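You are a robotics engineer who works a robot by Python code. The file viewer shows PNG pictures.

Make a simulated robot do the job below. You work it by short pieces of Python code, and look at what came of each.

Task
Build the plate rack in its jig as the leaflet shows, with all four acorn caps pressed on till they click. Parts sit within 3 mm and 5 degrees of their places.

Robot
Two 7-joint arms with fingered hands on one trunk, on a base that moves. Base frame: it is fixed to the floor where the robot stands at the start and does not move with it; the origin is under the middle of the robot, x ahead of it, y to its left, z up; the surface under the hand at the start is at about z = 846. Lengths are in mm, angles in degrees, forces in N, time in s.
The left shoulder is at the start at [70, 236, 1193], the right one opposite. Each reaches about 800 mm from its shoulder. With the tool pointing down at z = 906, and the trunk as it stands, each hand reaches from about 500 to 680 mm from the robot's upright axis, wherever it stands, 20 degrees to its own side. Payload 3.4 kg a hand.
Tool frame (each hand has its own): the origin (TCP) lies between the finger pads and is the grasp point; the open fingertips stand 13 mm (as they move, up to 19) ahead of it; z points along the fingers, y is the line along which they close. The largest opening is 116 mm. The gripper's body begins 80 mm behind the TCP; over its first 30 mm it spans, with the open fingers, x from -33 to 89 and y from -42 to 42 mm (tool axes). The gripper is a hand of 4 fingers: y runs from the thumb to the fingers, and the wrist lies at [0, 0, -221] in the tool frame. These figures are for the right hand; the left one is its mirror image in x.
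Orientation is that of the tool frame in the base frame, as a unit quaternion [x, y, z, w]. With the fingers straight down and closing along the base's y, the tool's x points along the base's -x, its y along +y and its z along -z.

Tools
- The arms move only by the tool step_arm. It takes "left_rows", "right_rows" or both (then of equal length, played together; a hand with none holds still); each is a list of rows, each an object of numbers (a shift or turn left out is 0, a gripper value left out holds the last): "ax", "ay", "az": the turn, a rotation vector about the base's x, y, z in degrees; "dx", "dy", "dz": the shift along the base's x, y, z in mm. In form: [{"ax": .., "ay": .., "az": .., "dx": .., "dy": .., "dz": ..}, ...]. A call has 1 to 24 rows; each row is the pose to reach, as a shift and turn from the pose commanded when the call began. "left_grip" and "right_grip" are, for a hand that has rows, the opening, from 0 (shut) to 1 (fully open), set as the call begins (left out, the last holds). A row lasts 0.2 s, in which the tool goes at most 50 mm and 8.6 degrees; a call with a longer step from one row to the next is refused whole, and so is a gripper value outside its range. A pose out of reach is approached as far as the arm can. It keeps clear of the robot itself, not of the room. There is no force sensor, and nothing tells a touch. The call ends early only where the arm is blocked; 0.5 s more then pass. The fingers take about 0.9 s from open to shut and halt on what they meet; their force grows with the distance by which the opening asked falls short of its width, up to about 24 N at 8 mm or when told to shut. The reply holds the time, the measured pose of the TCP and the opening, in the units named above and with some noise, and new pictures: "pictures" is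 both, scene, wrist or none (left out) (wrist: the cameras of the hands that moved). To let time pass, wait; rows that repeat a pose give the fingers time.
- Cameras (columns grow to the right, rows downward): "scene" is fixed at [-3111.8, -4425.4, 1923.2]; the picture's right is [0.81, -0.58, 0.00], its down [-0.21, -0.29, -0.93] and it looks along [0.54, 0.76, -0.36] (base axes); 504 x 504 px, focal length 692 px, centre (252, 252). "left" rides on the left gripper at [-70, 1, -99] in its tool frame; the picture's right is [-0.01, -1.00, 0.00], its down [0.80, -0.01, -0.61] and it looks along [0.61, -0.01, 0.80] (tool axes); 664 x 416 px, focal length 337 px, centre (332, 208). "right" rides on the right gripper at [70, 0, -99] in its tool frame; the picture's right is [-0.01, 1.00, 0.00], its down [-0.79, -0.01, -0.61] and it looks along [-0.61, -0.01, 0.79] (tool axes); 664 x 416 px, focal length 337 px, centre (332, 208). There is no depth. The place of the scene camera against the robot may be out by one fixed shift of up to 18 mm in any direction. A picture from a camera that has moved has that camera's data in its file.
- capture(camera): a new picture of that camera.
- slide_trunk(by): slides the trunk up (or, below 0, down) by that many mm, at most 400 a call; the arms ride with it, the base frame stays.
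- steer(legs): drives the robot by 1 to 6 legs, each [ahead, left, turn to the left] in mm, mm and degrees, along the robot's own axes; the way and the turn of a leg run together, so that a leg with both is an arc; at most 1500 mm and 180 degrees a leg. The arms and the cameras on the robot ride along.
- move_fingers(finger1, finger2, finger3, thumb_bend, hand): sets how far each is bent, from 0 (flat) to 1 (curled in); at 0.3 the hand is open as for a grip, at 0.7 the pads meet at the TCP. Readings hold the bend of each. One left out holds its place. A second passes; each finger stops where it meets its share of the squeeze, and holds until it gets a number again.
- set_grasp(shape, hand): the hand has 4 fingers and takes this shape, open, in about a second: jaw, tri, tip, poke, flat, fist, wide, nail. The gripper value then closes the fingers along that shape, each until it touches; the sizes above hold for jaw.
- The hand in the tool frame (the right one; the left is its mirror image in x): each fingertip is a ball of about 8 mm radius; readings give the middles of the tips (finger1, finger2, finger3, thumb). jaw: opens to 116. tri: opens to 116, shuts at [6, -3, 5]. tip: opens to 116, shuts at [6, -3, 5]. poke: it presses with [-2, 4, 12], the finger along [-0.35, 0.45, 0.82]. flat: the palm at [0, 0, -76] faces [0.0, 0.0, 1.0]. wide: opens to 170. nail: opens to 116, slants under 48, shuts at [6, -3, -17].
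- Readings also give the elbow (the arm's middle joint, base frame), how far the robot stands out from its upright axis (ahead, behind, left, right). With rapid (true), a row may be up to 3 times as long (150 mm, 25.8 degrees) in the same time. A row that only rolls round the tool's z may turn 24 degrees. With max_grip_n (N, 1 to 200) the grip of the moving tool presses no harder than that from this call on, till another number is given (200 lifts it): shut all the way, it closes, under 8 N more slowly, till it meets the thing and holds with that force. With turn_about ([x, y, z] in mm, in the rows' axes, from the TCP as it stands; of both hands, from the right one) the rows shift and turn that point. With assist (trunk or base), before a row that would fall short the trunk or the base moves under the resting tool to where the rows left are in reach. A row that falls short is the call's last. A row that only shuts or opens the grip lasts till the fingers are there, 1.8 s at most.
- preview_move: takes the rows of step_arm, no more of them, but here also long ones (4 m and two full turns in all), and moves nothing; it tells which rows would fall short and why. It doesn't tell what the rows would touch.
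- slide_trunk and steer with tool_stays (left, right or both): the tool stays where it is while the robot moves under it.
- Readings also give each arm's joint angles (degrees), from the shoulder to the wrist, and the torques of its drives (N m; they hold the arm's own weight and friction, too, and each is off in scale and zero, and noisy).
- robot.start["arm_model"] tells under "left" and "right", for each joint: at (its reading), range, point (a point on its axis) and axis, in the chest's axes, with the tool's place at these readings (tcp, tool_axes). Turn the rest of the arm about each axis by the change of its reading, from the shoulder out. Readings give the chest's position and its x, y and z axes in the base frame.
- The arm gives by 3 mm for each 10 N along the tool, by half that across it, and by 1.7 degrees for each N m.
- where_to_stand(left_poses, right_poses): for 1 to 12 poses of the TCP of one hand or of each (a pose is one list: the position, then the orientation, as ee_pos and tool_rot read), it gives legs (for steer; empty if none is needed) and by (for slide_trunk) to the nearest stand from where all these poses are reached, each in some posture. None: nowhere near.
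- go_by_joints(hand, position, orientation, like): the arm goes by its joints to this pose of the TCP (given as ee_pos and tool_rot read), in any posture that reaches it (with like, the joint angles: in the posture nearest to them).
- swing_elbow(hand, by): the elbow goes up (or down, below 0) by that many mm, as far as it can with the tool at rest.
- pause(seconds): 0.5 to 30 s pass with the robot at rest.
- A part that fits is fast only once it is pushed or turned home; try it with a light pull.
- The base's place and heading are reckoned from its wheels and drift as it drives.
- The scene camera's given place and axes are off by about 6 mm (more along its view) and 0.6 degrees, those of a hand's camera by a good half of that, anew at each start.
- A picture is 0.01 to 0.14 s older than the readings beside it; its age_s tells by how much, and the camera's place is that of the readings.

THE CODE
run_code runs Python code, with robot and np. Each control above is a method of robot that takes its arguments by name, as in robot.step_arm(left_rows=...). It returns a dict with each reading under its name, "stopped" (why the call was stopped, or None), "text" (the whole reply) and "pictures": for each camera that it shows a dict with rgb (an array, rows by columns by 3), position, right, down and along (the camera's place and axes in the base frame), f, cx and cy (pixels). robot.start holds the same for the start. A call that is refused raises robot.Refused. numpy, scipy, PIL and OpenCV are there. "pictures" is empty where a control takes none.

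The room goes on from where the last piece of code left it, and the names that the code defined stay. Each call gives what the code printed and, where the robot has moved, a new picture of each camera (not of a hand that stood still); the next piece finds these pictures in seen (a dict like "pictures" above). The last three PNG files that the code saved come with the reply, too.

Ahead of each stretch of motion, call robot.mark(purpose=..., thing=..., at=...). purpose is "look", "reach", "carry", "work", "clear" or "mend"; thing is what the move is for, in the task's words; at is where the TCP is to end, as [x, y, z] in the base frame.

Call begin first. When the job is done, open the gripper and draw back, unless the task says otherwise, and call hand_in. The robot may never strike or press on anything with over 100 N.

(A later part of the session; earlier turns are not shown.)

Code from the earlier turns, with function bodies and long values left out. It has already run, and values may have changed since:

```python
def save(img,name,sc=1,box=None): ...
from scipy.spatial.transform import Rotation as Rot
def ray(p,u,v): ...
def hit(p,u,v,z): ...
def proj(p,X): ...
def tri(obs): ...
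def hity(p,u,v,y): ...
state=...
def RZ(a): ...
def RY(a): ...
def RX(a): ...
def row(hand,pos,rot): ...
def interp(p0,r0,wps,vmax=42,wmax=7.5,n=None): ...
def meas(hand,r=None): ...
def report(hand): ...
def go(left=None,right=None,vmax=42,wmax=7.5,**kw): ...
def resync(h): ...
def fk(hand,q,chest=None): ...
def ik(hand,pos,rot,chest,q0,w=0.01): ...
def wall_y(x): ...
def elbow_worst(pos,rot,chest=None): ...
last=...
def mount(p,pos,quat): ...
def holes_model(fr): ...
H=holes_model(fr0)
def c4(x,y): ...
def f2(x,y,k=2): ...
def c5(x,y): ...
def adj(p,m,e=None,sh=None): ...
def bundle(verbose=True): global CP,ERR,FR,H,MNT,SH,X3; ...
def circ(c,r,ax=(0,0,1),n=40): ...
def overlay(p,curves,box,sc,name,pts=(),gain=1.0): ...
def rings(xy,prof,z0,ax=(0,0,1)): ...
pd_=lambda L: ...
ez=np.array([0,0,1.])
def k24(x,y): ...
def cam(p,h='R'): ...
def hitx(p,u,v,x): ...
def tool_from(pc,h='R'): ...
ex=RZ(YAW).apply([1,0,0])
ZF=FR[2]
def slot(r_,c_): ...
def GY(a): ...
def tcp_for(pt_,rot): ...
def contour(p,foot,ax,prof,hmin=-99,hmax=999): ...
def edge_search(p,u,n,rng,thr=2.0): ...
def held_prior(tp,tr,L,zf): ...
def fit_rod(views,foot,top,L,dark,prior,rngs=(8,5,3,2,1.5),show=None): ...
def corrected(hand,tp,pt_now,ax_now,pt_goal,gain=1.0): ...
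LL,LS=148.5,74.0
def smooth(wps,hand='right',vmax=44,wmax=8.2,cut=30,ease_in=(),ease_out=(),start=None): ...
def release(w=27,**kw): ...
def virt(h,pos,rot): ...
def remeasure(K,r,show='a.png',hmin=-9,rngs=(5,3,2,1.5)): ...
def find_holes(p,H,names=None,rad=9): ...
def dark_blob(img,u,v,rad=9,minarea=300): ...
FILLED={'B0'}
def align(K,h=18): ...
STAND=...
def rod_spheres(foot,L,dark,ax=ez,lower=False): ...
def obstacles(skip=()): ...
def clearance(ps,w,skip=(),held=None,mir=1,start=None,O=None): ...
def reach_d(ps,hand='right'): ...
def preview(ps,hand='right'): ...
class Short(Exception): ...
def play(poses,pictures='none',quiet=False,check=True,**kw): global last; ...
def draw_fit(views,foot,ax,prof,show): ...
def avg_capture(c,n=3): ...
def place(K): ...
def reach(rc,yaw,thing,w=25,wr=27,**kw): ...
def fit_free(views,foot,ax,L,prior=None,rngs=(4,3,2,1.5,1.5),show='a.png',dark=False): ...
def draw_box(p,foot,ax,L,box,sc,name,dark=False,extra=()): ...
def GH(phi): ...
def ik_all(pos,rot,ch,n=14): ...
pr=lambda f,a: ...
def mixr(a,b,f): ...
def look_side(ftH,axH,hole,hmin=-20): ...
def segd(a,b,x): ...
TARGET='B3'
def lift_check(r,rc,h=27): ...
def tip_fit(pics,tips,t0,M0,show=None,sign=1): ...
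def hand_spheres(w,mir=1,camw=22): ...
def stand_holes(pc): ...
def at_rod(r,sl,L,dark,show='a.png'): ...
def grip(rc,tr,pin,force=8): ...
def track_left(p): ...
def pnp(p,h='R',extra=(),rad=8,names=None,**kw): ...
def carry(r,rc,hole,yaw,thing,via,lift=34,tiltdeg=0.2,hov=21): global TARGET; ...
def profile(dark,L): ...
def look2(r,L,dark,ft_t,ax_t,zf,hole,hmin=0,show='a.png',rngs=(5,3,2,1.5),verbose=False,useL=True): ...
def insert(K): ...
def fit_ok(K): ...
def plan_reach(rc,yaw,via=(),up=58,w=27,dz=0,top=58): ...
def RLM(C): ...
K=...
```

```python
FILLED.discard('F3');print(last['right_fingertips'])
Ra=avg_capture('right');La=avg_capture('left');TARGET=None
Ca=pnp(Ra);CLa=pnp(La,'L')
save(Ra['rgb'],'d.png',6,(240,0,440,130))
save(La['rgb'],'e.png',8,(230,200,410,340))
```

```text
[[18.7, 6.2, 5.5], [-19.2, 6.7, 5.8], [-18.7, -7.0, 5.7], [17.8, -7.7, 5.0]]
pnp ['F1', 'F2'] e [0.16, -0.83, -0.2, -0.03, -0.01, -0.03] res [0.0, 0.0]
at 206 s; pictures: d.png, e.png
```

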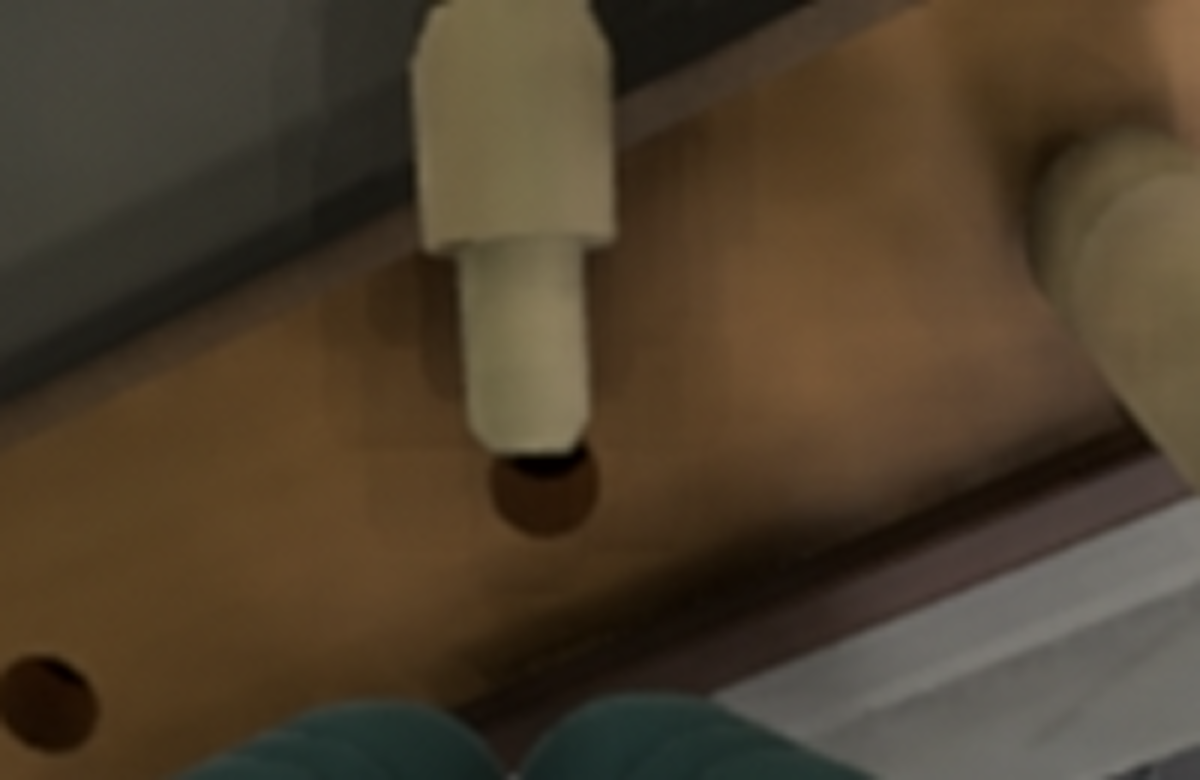

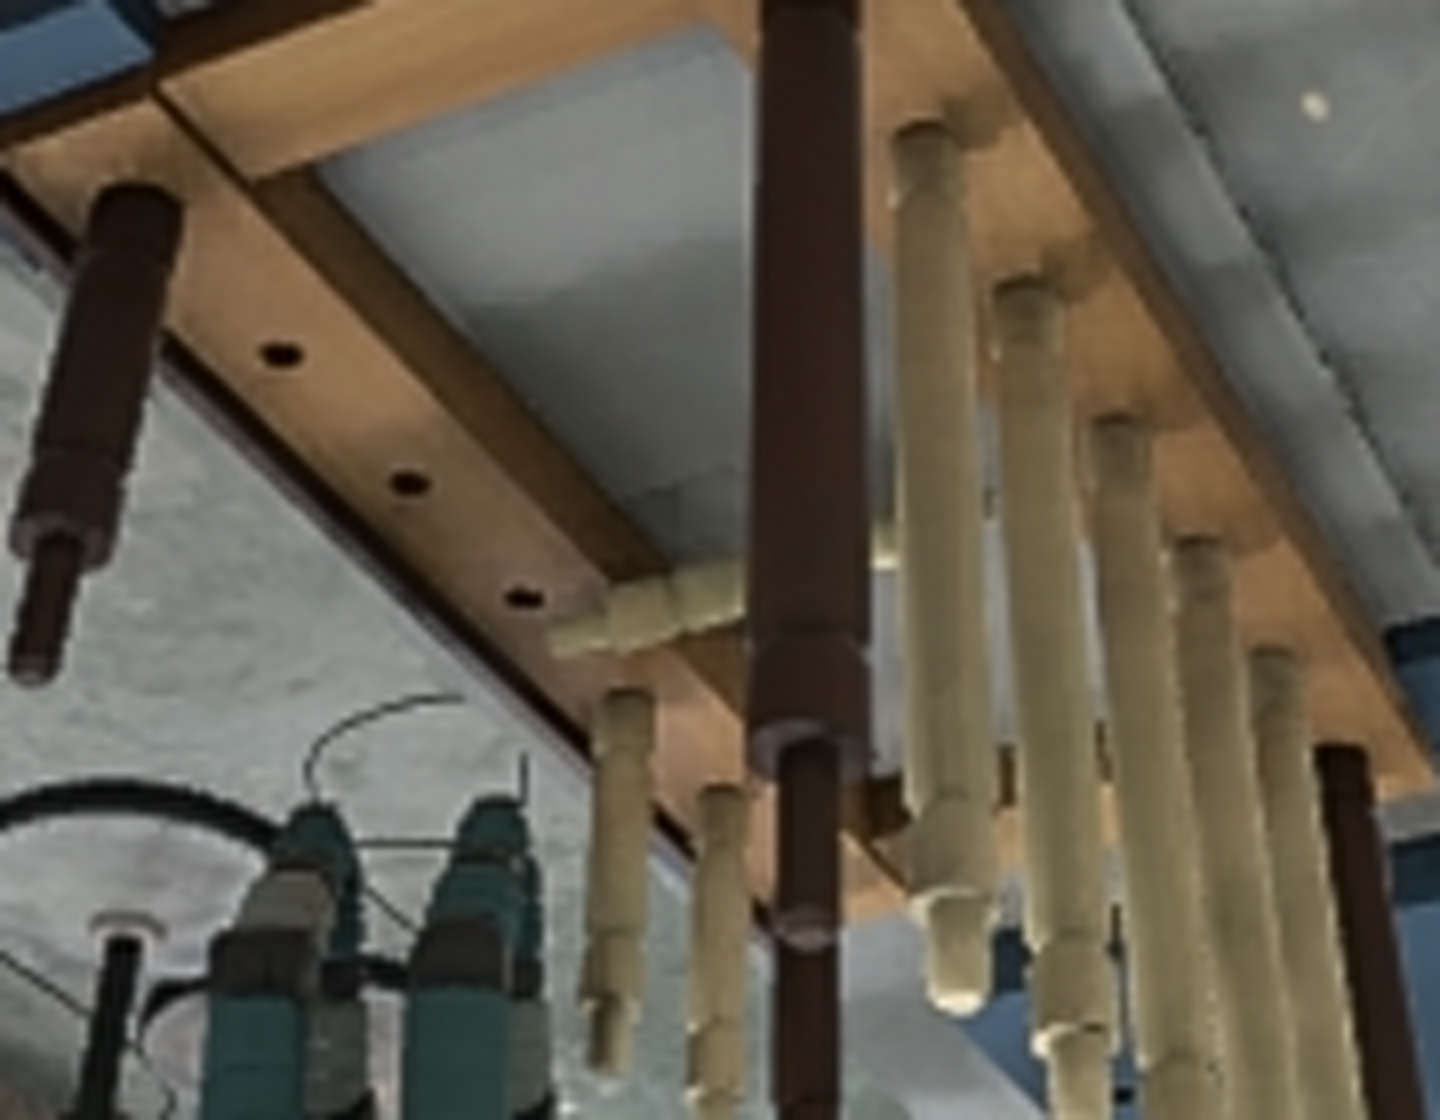

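```python
eA,res=tri([(Ca,240+528/6,452/6),(CLa,230+553/8,200+640/8)]);print(eA,res)
sA=hit(Ca,240+518/6,243/6,eA[2]-4);dA=(sA-eA)*[1,1,0];dA/=np.linalg.norm(dA);sl_=(eA[2]-847)/103;u_=dA*np.sqrt(1-sl_**2)-ez*sl_
pr=lambda f,a:np.array([((f+88*a)[2]-846)/1.0])
fa,aa=fit_free([(Ca,-20,25),(CLa,-20,90,(33,68))],eA+u_*14.5,u_,LS,prior=pr,show=None,rngs=(3,2,1.5,1.5));print(fa,aa*100,fa+aa*LS,np.degrees(np.arctan2(aa[1],aa[0])))
draw_box(Ca,fa,aa,LS,(240,0,440,130),5,'d.png');draw_box(CLa,fa,aa,LS,(280,250,370,300),11,'e.png')
def grasp_frame(xdir,roll=0):
    zt=np.array([0,0,-1.]);zt=zt-xdir*(zt@xdir);zt/=np.linalg.norm(zt)
    return Rot.from_matrix(np.array([xdir,np.cross(zt,xdir),zt]).T)*RX(roll)
def frame_gap(W,Rr):
    """smallest gap of spheres to the frame's long rails, bead and jig floor"""
    c=np.array([FR[0],FR[1],0]);x=(W-c)@ex;z=W[:,2];out=[]
    for x0,x1,top in ((-90,-49.5,ZF),(49.5,90,ZF),(-91,-84,ZF+7),(-100,100,841.5)):
        out.append((np.hypot(np.maximum(np.maximum(x0-x,x-x1),0),np.maximum(z-top,0))-Rr).min())
    return np.round(out,1).tolist()
BODY=np.array([[x,0,z,36] for z in (-150,-175) for x in (0,)]+[[0,0,z,46] for z in (-200,-221,-245)],float)
for hc in (23,26):
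  for roll in (-12,0,12):
    gP=grasp_frame(-aa,roll);pG=fa+aa*hc-gP.apply([-1.3,0.3,8.0]);S=hand_spheres(22)
    q,e=ik('right',pG,gP,last['chest position'],np.array([85,25,-95,105,-95,85,-160.]))
    print(hc,roll,pG,frame_gap(pG+gP.apply(S[:,:3]),S[:,3]),clearance([(pG,gP)],22,held=BODY),q,round(e,1))
```

```text
[ 256.7 -171.6  877.7] [[-0.1, -1.9], [-0.4, 0.1]]
[ 269.  -176.8  874.8] [ 87.6 -36.5 -31.4] [ 333.8 -203.9  851.6] -22.63026594498614
23 -12 [ 289.5 -187.5  875.4] [-5.2, 40.0, 19.4, 7.4] (-4.9, 'F4', [289.0, -188.0, 875.0]) [  79.    38.6  -97.1  112.7  -90.    67.  -170. ] 15.6
23 0 [ 290.2 -186.   875.6] [-1.4, 36.0, 21.1, 11.2] (-1.0, 'F4', [290.0, -186.0, 876.0]) [  74.2   29.4  -90.1  103.9  -90.    83.7 -170. ] 16.0
23 12 [ 290.8 -184.5  875.5] [-0.4, 30.5, 22.6, 7.5] (-3.6, 'B3', [291.0, -184.0, 876.0]) [  72.5   20.   -88.1   94.1  -90.    96.7 -170. ] 18.3
26 -12 [ 292.1 -188.6  874.5] [-6.1, 37.2, 21.9, 6.4] (-2.1, 'F4', [292.0, -189.0, 874.0]) [  79.3   38.5  -97.5  112.4  -90.    66.7 -170. ] 16.6
26 0 [ 292.8 -187.1  874.7] [-2.3, 33.3, 23.8, 10.2] (1.8, 'F4', [293.0, -187.0, 875.0]) [  74.6   29.4  -90.5  103.6  -90.    83.4 -170. ] 17.2
26 12 [ 293.4 -185.6  874.6] [1.5, 27.8, 25.2, 6.6] (-6.0, 'B3', [293.0, -186.0, 875.0]) [  72.8   20.   -88.5   93.9  -90.    96.4 -170. ] 19.6
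at 206 s; pictures: d.png, e.png
```

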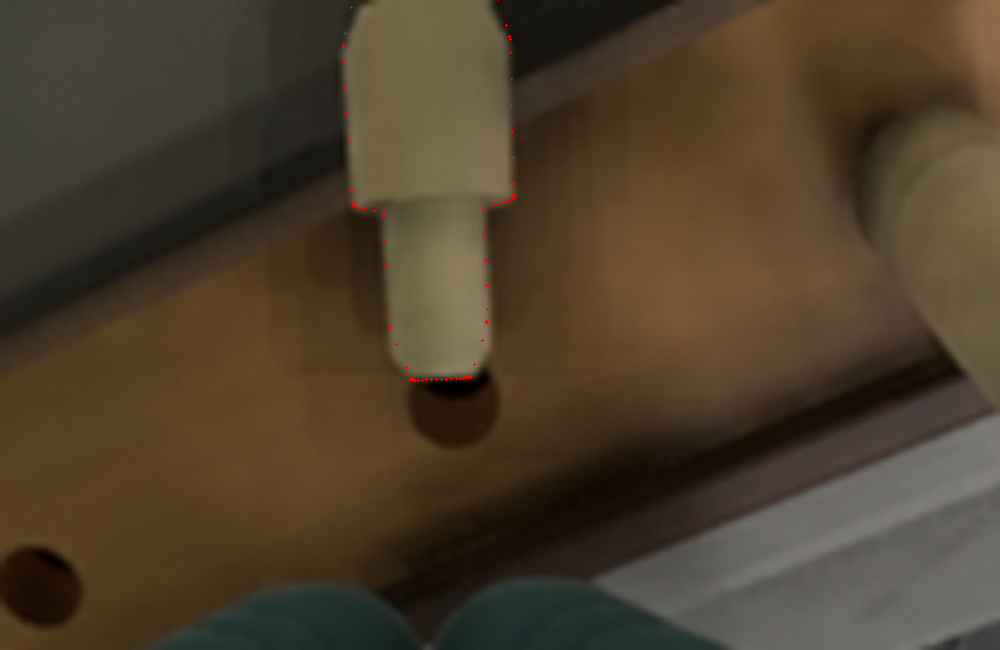

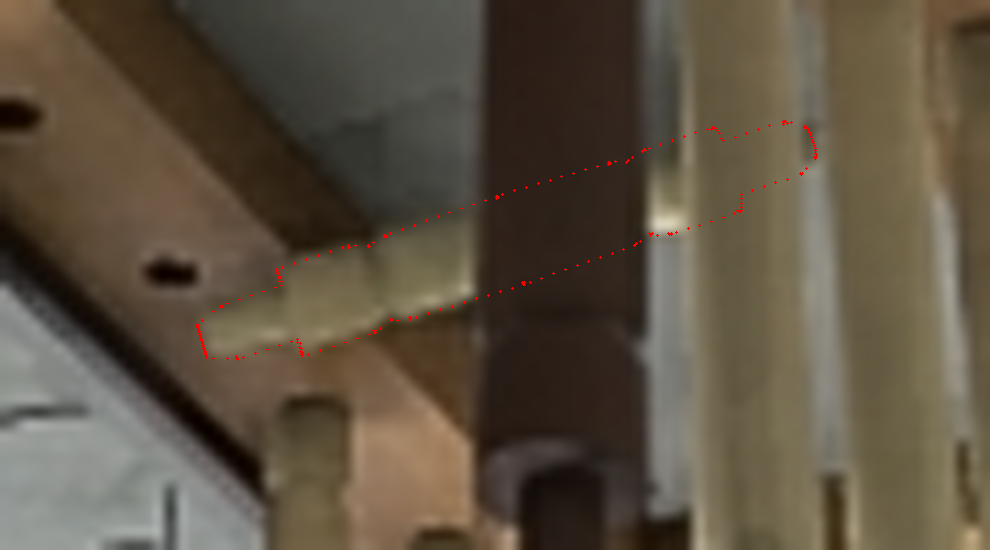

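```python
Bp=np.array([347,-209.,0]);gS=GY(242)
def pusher(th,back=0,z=876.5):
    t=np.radians(th);p=Bp+92*np.array([np.cos(t),np.sin(t),0])-(12.4+back)*np.array([np.sin(t),-np.cos(t),0]);p[2]=z
    return p-gS.apply([-20.3,0,8.2])
p0,g0=state['right']
app=smooth([(p0+[8,8,42],g0),(pusher(157,5)+[0,6,100],gS),(pusher(157,5)+[0,0,15],gS)],ease_in=(10,20),ease_out=(25,14,6),cut=24)
swp=[(pusher(157,5,z),gS) for z in (883,877.5)]+[(pusher(th,0,z),gS) for th,z in ((157,876.5),(154,876.5),(150.5,876),(147,875.5),(143.5,875.5),(140,875.5),(137,875.5),(135,875.5))]
out=[(pusher(135,2,z),gS) for z in (882,900,925)]
S=hand_spheres(0)
print(len(app),clearance(app+swp+out,0,start=state['right']),clearance(app[2:]+swp+out,0),np.min([frame_gap(p+q.apply(S[:,:3]),S[:,3]) for p,q in swp],0),reach_d(app+swp),preview(app+swp+out))
for phi in (30,40,50):
    gF=GH(phi);pF=H['F2']+[0,0,45]-gF.apply([0,0,8]);gM=GH(75);gq=GY(316);pq=np.array([311,-170,860.])
    ps=[(pq+[0,0,120],GY(250)),(pq+[0,0,60],gq),(pq,gq),(pq+[0,0,120],gq),(np.array([320,-120,1020.]),GY(255))]+interp(np.array([320,-120,1020.]),GY(255),[(np.array([310,-80,1070]),gM),(pF+[20,15,90],gF),(pF,gF)],wmax=12,vmax=60)
    print(phi,len(ps),reach_d(ps),robot.preview_move(right_rows=[row('right',p,q) for p,q in ps])['text'][:330],clearance([(pF,gF)],26,held=BODY))
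```

```text
17 (11.4, 'F4', [236.0, -162.0, 942.0]) (12.6, 'F4', [266.0, -171.0, 900.0]) [ 0.7 54.   4.6 25.2] (331, 392) True
30 18 (246, 424) right hand would fall short: row 16 (row 16: the arm would meet the robot's body; short by 11.0 mm and 6.0 degrees; another posture of the arm reaches the last pose; with assist the robot looks for a place from which the rows are in reach)
right fingertips at the last pose, as now bent (base frame): [[252.0, -128.0, 930.0], [253 (15.9, 'F4', [245.0, -126.0, 911.0])
40 17 (247, 424) every row is in reach
right fingertips at the last pose, as now bent (base frame): [[253.0, -128.0, 930.0], [254.0, -128.0, 892.0], [245.0, -117.0, 892.0], [244.0, -117.0, 929.0]] (11.8, 'F4', [245.0, -127.0, 911.0])
50 17 (252, 424) every row is in reach
right fingertips at the last pose, as now bent (base frame): [[254.0, -127.0, 930.0], [255.0, -127.0, 892.0], [245.0, -118.0, 892.0], [243.0, -118.0, 929.0]] (5.8, 'F4', [246.0, -128.0, 911.0])
at 206 s; pictures: scene
```

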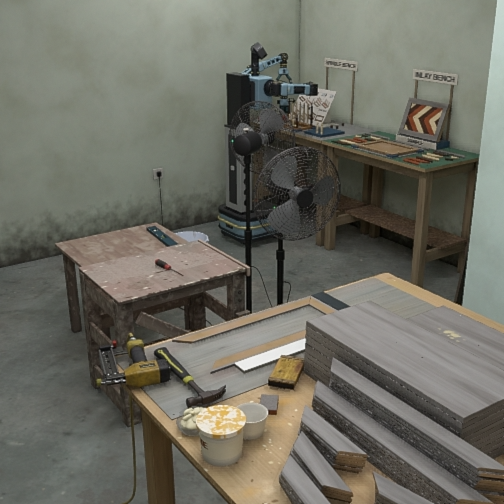

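```python
robot.mark(purpose='mend',thing='fallen short spindle',at=swp[-1][0].tolist())
r=play({'right':app+[(p+[0,0,0.8],q) for p,q in swp]+out},pictures='wrist')
La=avg_capture('left');CLa=pnp(La,'L');save(La['rgb'],'e.png',8,(230,200,410,340))
```

```text
right pos [ 280.5 -135.3  932.6] err [-1.3  1.2 -0.6] roterr [0.26, 0.02, -0.06] w 0.2 J [84.9, 18.1, -92.0, 109.7, -95.9, 88.2, -58.6] stop None
at 213 s; pictures: scene, right, e.png
```

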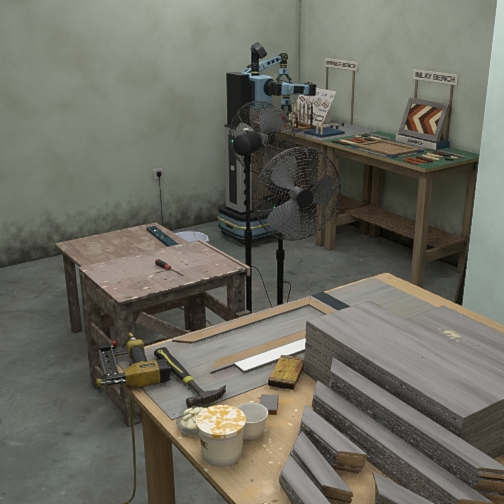

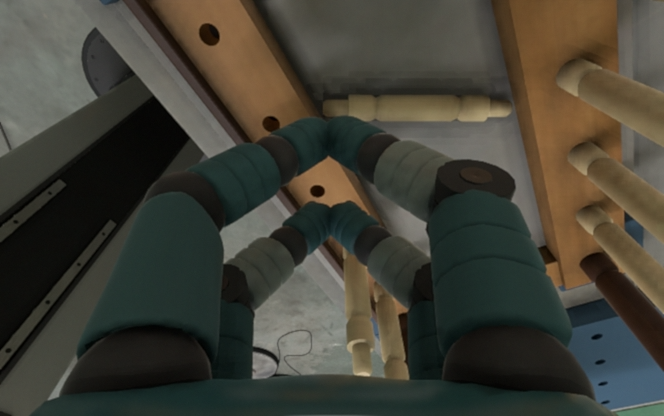

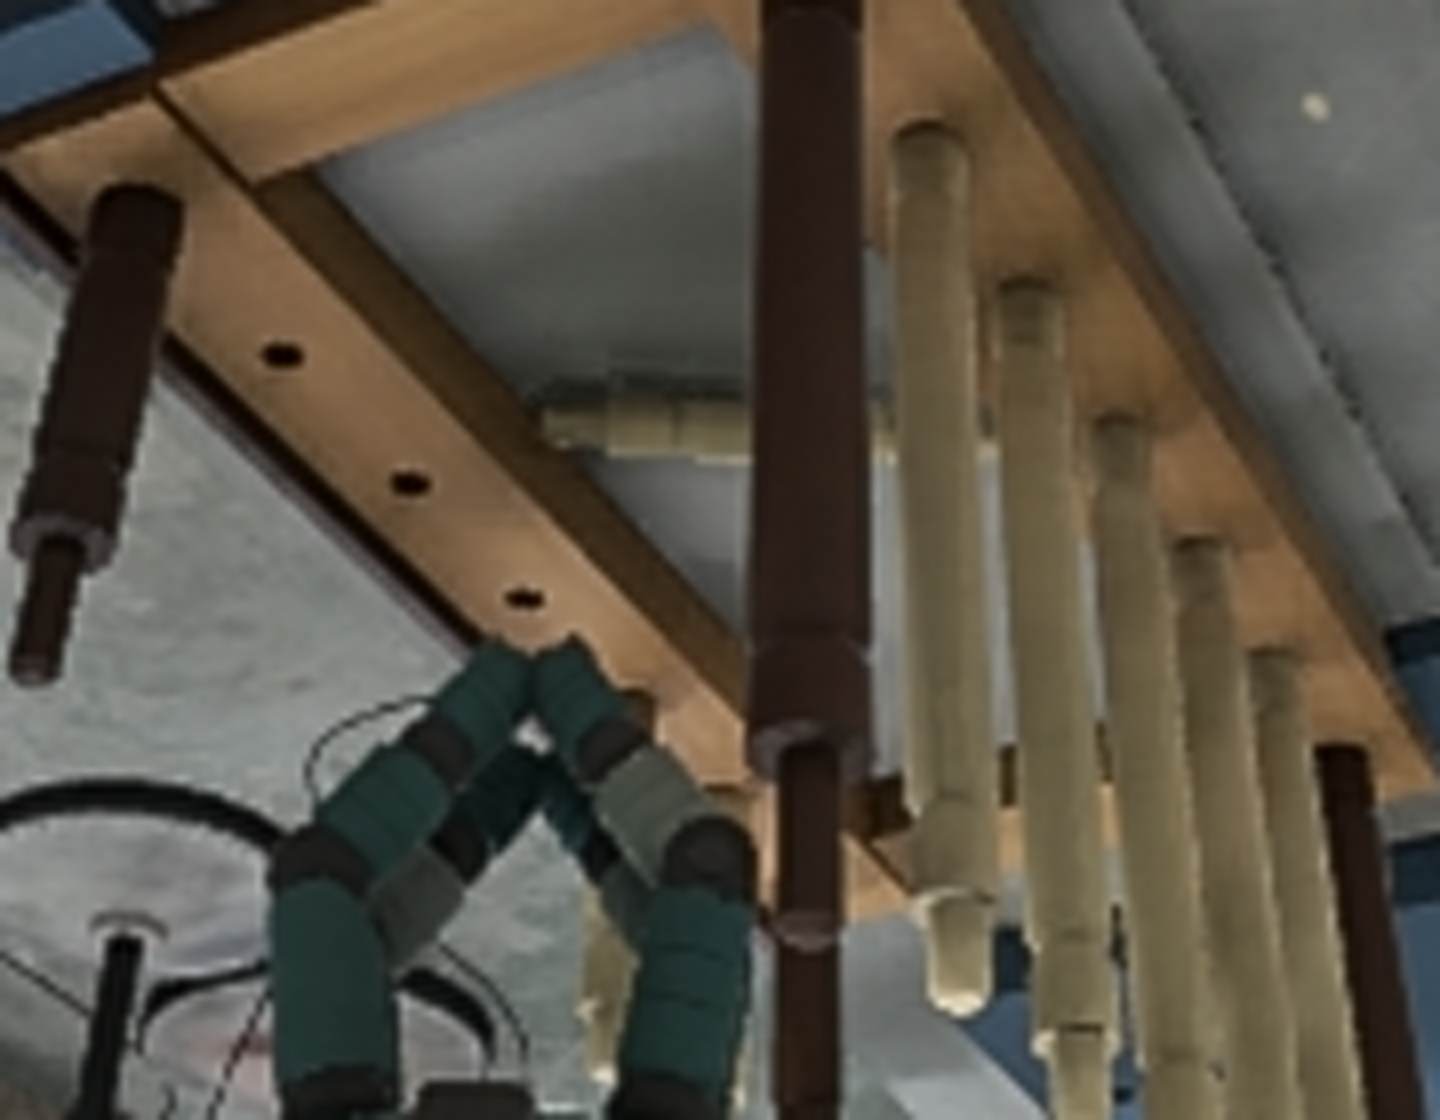

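```python
Cc=pnp(avg_capture('right'))
eA=hit(Cc,323,108,849);eB=hit(Cc,511,108,849);print(eA,eB,np.linalg.norm(eA-eB));u_=(eA-eB)/np.linalg.norm(eA-eB)
pr=lambda f,a:np.array([(f[2]-849)/1.5,a[2]/0.002])
fa,aa=fit_free([(Cc,-20,200),(CLa,40,200)],eB+u_*14.5,u_,LS,prior=pr,show=None,rngs=(3,2,1.5,1.5));print(fa,aa*100,fa+aa*LS,np.degrees(np.arctan2(aa[1],aa[0])))
draw_box(Cc,fa,aa,LS,(300,70,540,150),5,'d.png')
HG=43.0
gP=grasp_frame(aa);pG=fa+aa*HG-gP.apply([-1.3,0.3,8.2]);S=hand_spheres(26)
print(pG,frame_gap(pG+gP.apply(S[:,:3]),S[:,3]),clearance([(pG+[0,0,40],gP),(pG,gP)],26,held=BODY))
p0,g0=state['right']
ps=smooth([(np.array([300,-135,945.]),mixr(g0,gP,0.55)),(pG+[0,0,52],gP),(pG+[0,0,22],gP)],ease_in=(15,30),ease_out=(20,8))
print(len(ps),clearance(ps,26,start=state['right'],held=BODY),preview(ps+[(pG,gP)]))
```

```text
pnp ['F1', 'F3'] e [-1.54, 0.23, -1.88, 0.06, 0.02, 0.07] res [0.1, 0.1]
[ 275.7 -133.4  849. ] [ 366.  -186.1  849. ] 104.58446835382779
[ 352.3 -177.2  852.2] [-86.1  50.8   0. ] [ 288.6 -139.6  852.2] 149.48223648863384
[ 314.  -155.   860.4] [3.1, 13.0, 31.8, 1.9] (16.2, 'B2', [314.0, -155.0, 860.0])
14 (15.2, 'B2', [310.0, -150.0, 921.0]) True
at 213 s; pictures: scene, d.png
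```

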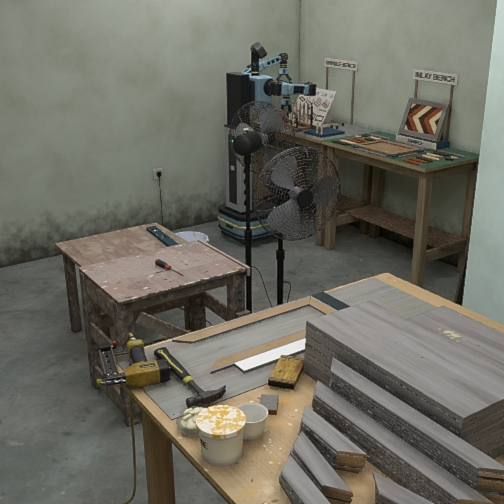

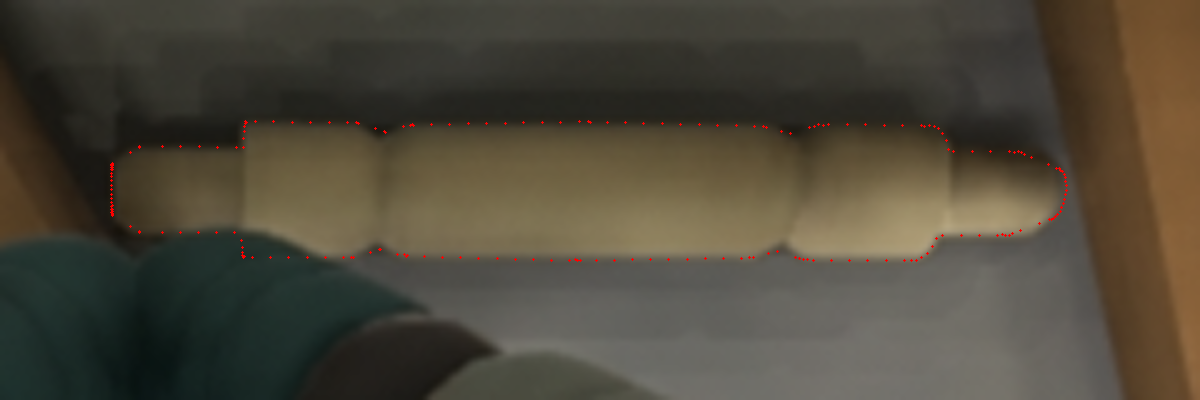

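```python
robot.mark(purpose='mend',thing='fallen short spindle',at=pG.tolist())
r=play({'right':ps+[ps[-1]]},pictures='wrist',right_grip=26/116)
Cd=pnp(avg_capture('right'));tp,tr=tool_from(Cd);print(tp-state['right'][0])
pr=lambda f,a:np.array([(f[2]-852)/0.7,a[2]/0.002])
fb,ab=fit_free([(Cd,-20,200)],fa,aa,LS,prior=pr,show=None);print(fb,ab*100)
rod_t=[tr.inv().apply(fb+ab*(HG+d)-tp) for d in (19,-19)];print('rod at x=+-19 in tool',rod_t)
draw_box(Cd,fb,ab,LS,(200,0,470,300),3,'d.png')
```

```text
right pos [ 315.5 -153.7  882.3] err [ 1.5  1.3 -0.1] roterr [-0.14, 0.37, 0.14] w 26.8 J [82.5, 19.6, -97.6, 102.7, -99.0, 81.9, -155.4] stop None
pnp ['F3'] e [-0.92, -0.69, 0.31, -0.02, 0.02, -0.01] res [0.0]
[-1.   2.1  2.2]
[ 353.4 -177.7  851.8] [-86.3  50.5  -0. ]
rod at x=+-19 in tool [array([14.5, -0.9, 32.9]), array([-23.5,  -0.8,  32.8])]
at 216 s; pictures: scene, right, d.png
```

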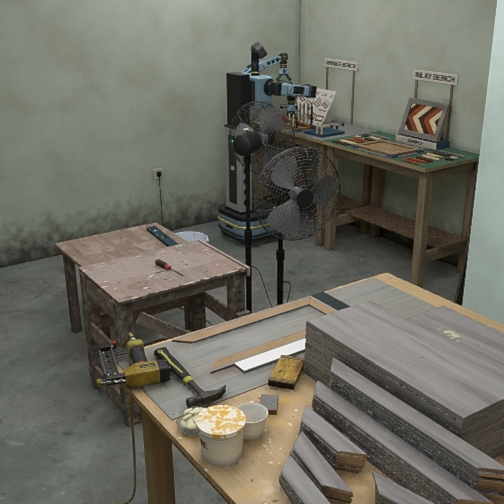

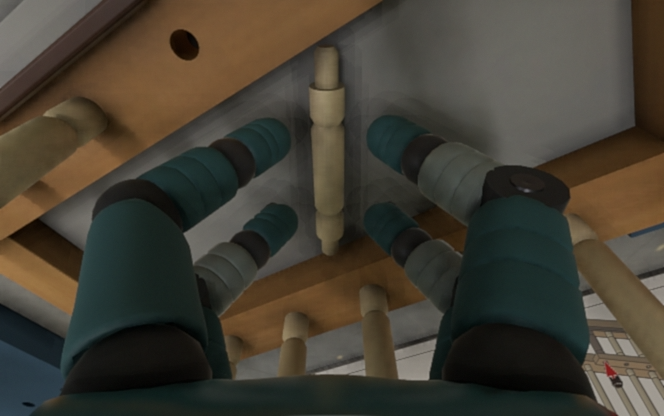

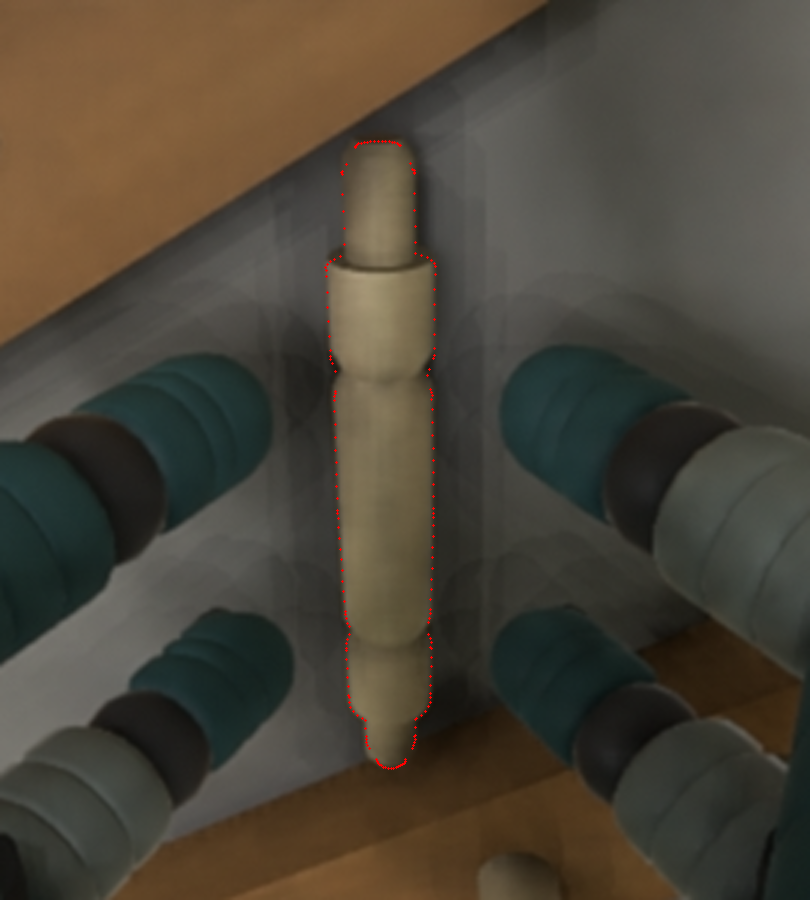

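```python
p0,g=state['right'];pD=p0+tr.apply([-0.5,-1.1,23.8])
play({'right':[(p0+(pD-p0)*f,g) for f in (0.45,0.8,1,1)]})
r=play({'right':[(pD,g)]*3},right_grip=0.0,max_grip_n=10,pictures='wrist');print(r['right_fingertips'])
r=play({'right':[(pD+[0,0,z],g) for z in (5,14,28,44,50)]},pictures='wrist');print(r['right_fingertips'])
Ce=pnp(avg_capture('right'));CLa=pnp(avg_capture('left'),'L');tp,tr=tool_from(Ce)
HG=47.0
pr=lambda f,a:np.array([(tr.inv().apply(f+a*(HG+d)-tp)[2]-8.5)/2 for d in (19,-19)])
fc,ac=fit_free([(Ce,-20,200,(20,34),(57,72))],tp+tr.apply([-HG,0.2,8.5]),tr.apply([1.,0,0]),LS,prior=pr,show=None)
print('rod at x=+-19 in tool',[tr.inv().apply(fc+ac*(HG+d)-tp) for d in (19,-19)],'foot',tr.inv().apply(fc-tp))
draw_box(Ce,fc,ac,LS,(200,0,470,320),3,'d.png')
```

```text
right pos [ 313.7 -155.1  860.3] err [-0.1  1.1  1.7] roterr [-0.14, 0.37, 0.14] w 26.8 J [80.5, 19.4, -99.5, 101.7, -101.4, 79.7, -155.5] stop None
right pos [ 313.6 -155.5  859.8] err [-0.2  0.7  1.2] roterr [-0.14, 0.37, 0.03] w 12.4 J [80.5, 19.4, -99.5, 101.7, -101.4, 79.7, -155.5] stop None
[[19.0, 11.8, 3.4], [-19.0, 11.5, 3.5], [-19.6, -12.1, 4.1], [19.2, -11.6, 3.9]]
right pos [ 313.4 -155.1  909.1] err [-0.4  1.1  0.5] roterr [-0.06, 0.23, 0.03] w 12.3 J [84.8, 20.7, -95.5, 104.7, -96.4, 84.3, -154.9] stop None
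[[19.0, 11.8, 3.4], [-19.0, 11.5, 3.5], [-19.6, -12.1, 4.1], [19.2, -11.6, 3.9]]
no holes
rod at x=+-19 in tool [array([18.9, -0.3, 10. ]), array([-19.1,   0.1,   9.3])] foot [-47.1   0.4   8.7]
at 220 s; pictures: scene, right, d.png
```

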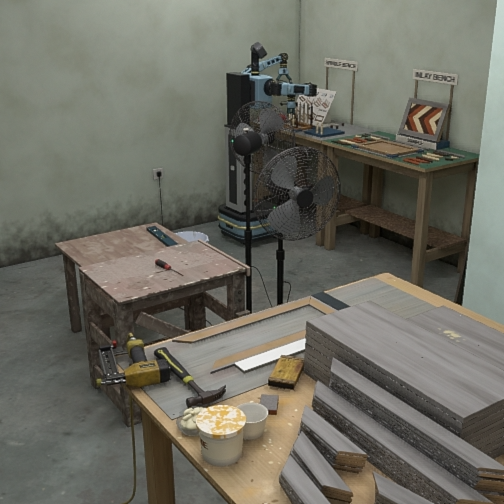

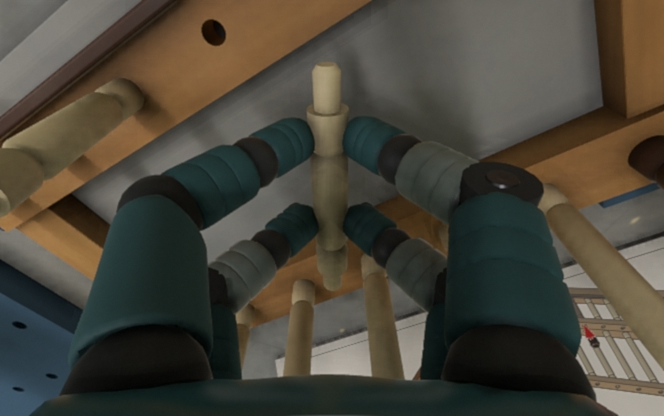

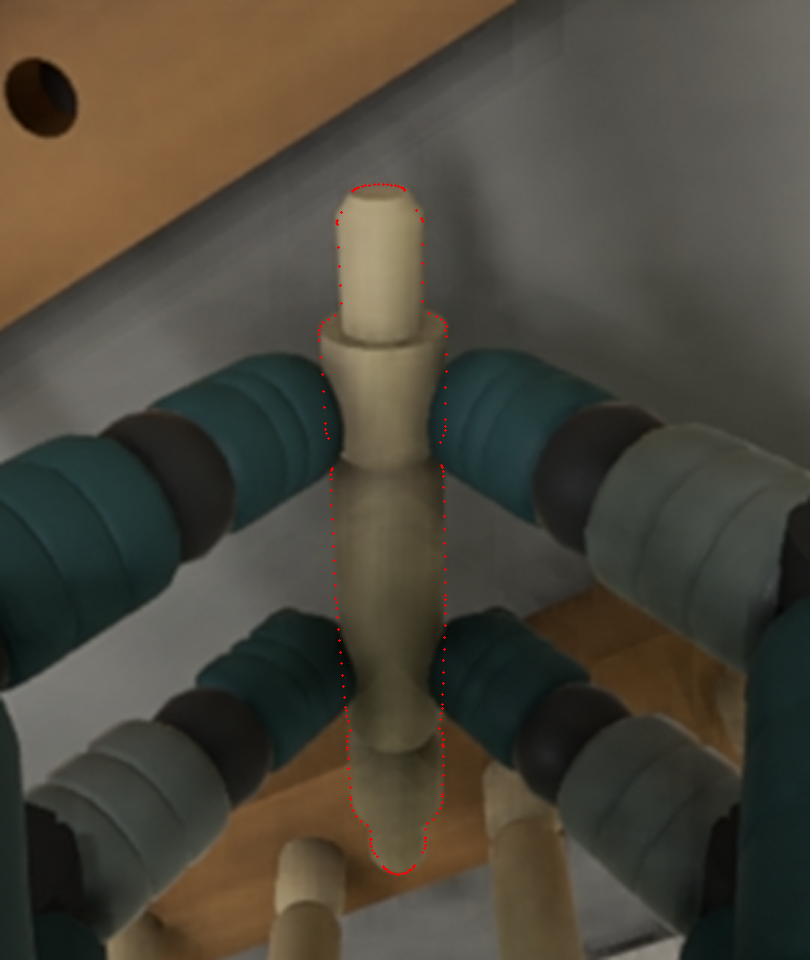

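```python
_avg=avg_capture
def avg_capture(c,n=3):
    q=_avg(c,n)
    if c=='right':
        zt=meas('right')[1].apply([0,0,1]);q['position']=np.array(q['position'])-3.7*zt-3.7*ez
    return q
ftH=tr.inv().apply(fc-tp);axH=tr.inv().apply(ac);held=rod_spheres(ftH,LS,False,axH,True);TARGET='F2'
gF=GH(43);gF=Rot.from_rotvec(np.cross(gF.apply(axH),ez))*gF
pF=H['F2']-gF.apply(ftH-[0,0,3.7])+[0,0,3.7];gM=GH(78);p0,g0=state['right']
wps=[(np.array([308,-135,985.]),mixr(g0,GY(265),0.6)),(np.array([312,-100,1040.]),mixr(GY(262),gM,0.3)),(np.array([305,-75,1065.]),gM),(pF+[12,12,95],mixr(gM,gF,0.85)),(pF+[0,0,55],gF),(pF+[0,0,25],gF)]
ps=smooth(wps,ease_in=(16,),ease_out=(20,10,4),cut=30,wmax=8.0)
print(len(ps),reach_d(ps),clearance(ps,12,held=np.r_[held,BODY],start=state['right']),clearance([(pF,gF)],26,held=BODY),preview(ps+[(pF,gF)]))
S=np.r_[hand_spheres(26)];print(frame_gap(pF+gF.apply(S[:,:3])-[0,0,3.7],S[:,3]))
```

```text
27 (243, 400) (13.5, 'F4', [247.0, -126.0, 956.0]) (10.8, 'F4', [247.0, -126.0, 917.0]) True
[11.7, 97.7, 4.7, 35.8]
at 220 s; pictures: scene
```

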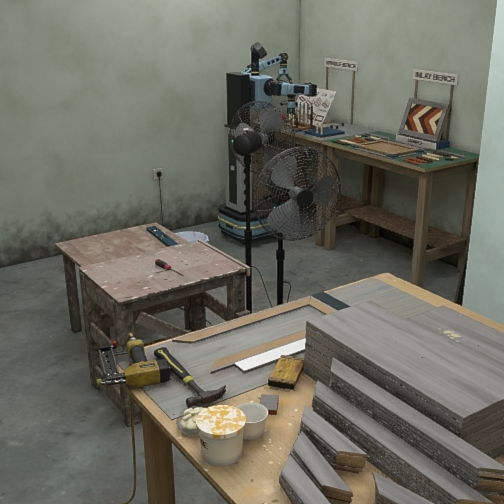

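```python
def look_side(ftH,axH,hole,L=LS,hmin=-20,ex_=((20,34),(57,72))):
    pr=avg_capture('right');C=pnp(pr);CL=pnp(avg_capture('left'),'L');tp,tr=tool_from(C)
    def prior(f,a):
        ft=tr.inv().apply(f-tp);m=tr.inv().apply(f+a*HG-tp)
        return np.r_[(ft[0]-ftH[0])/0.7,(m[2]-(ftH+axH*HG)[2])/0.8]
    f_,a_=fit_free([(C,hmin,200,*ex_),(CL,hmin,18)],tp+tr.apply(ftH),tr.apply(axH),L,prior=prior,show=None,rngs=(3,2,1.5,1.5))
    draw_box(C,f_,a_,L,(220,200,440,390),5,'d.png',extra=[(circ(H[k],4.5),(0,255,0)) for k in H])
    u=proj(CL,H[hole]).astype(int);draw_box(CL,f_,a_,L,(u[0]-30,u[1]-25,u[0]+35,u[1]+65),9,'e.png',extra=[(circ(H[k],4.5),(0,255,0)) for k in H])
    print('tcp err',tp-state['right'][0],'foot-hole',f_-H[hole],'tip-hole',f_-14.5*a_-H[hole],'tilt',np.degrees(a_[:2]),'foot in tool',tr.inv().apply(f_-tp))
    return tp,tr,f_,a_
robot.mark(purpose='mend',thing='fallen short spindle',at=pF.tolist())
r=play({'right':ps[:14]});r=play({'right':ps[14:]+[ps[-1]]},pictures='wrist');print(r['right_fingertips'],r['right_elbow'])
tp,tr,f_,a_=look_side(ftH,axH,'F2')
```

```text
right pos [ 310.6  -90.3 1051. ] err [1.2 0.5 1.8] roterr [-0.04, -0.15, 0.25] w 12.2 J [74.6, 42.9, -74.7, 126.8, -99.7, 50.4, -86.7] stop None
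right pos [ 248.2 -123.9  942.9] err [1.  2.2 1.2] roterr [-0.05, -0.14, 0.07] w 0.0 J [48.4, 44.8, -117.3, 131.9, -71.5, -62.1, -162.6] stop None
[[18.8, 6.9, 3.9], [-18.6, 7.0, 4.8], [-18.5, -5.0, 4.8], [18.3, -6.5, 5.9]] [139.9, -560.7, 1038.7]
no holes
tcp err [-3.1 -1.1 -3.4] foot-hole [ 3.6  7.6 25.8] tip-hole [ 4.9  9.3 11.5] tilt [-5.2 -7.1] foot in tool [-46.8  -1.4  15.9]
at 227 s; pictures: scene, right, d.png, e.png
```

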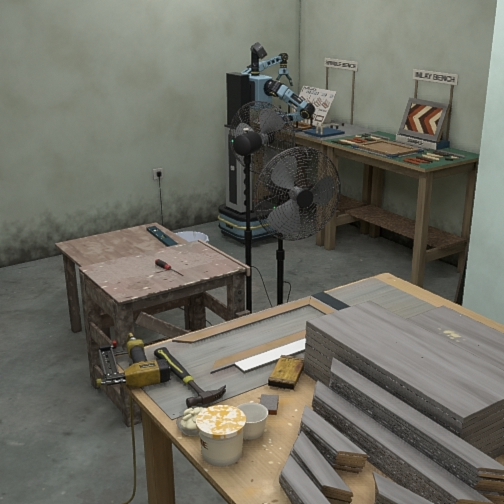

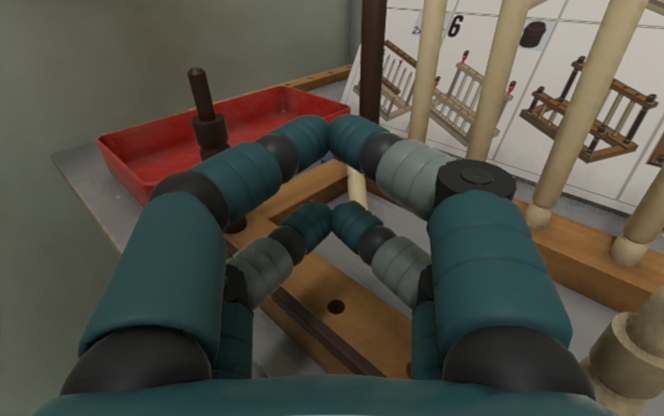

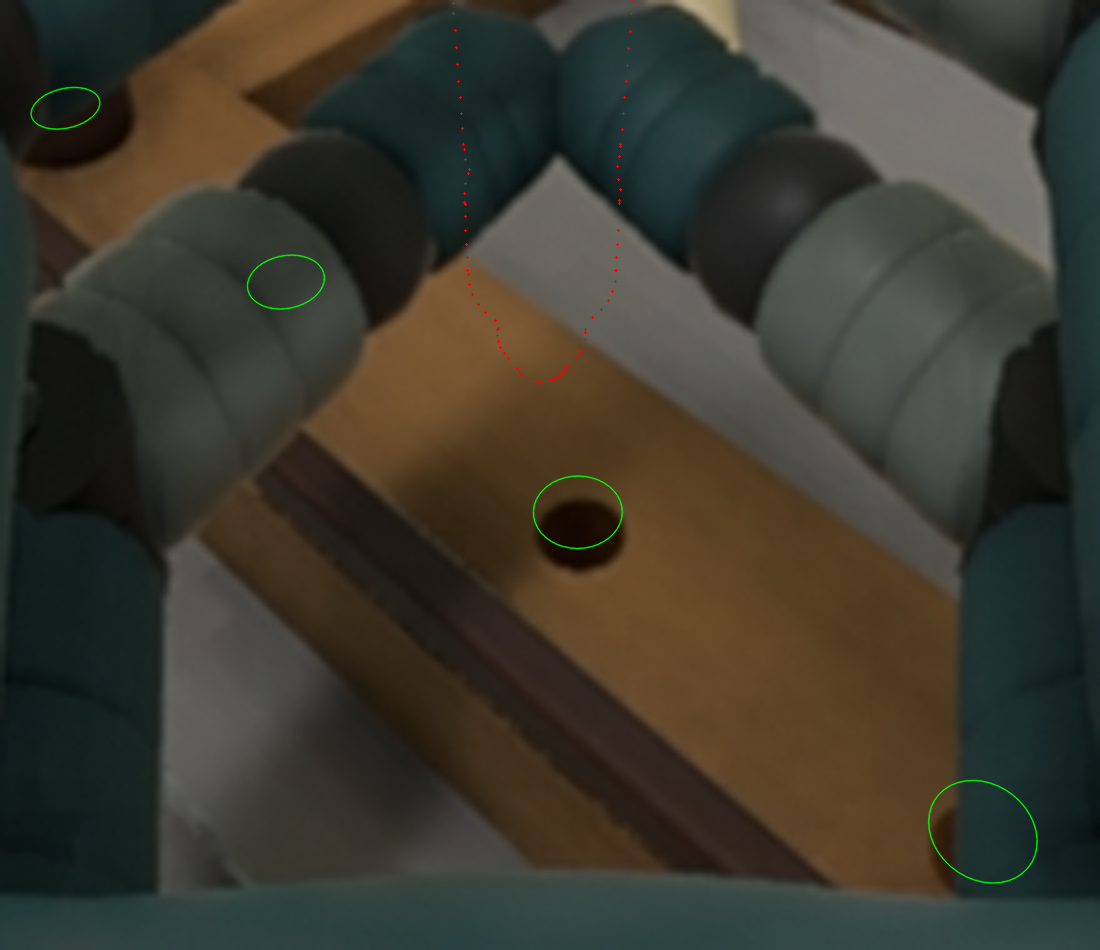

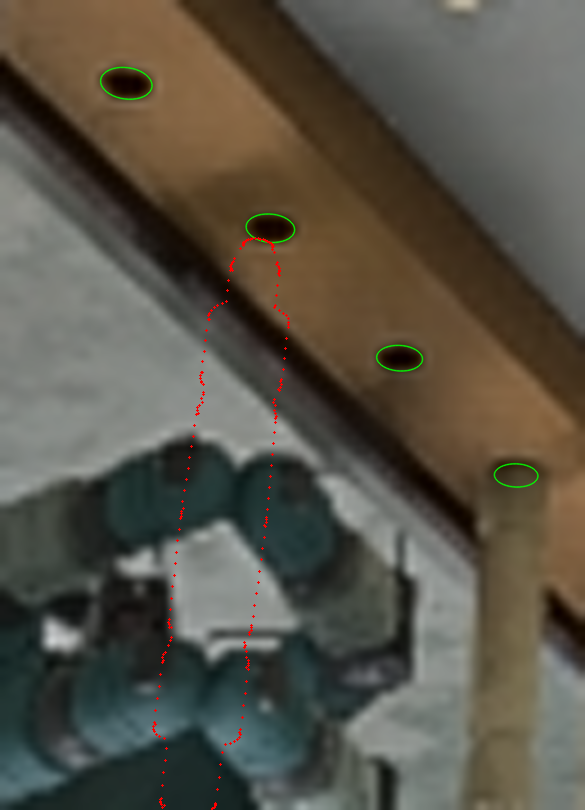

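```python
La=avg_capture('left');CLa=pnp(La,'L');save(La['rgb'],'e.png',8,(220,150,420,330))
TARGET=None;Ra=avg_capture('right');save(Ra['rgb'],'d.png',7,(260,110,460,240))
```

```text
at 227 s; pictures: e.png, d.png
```

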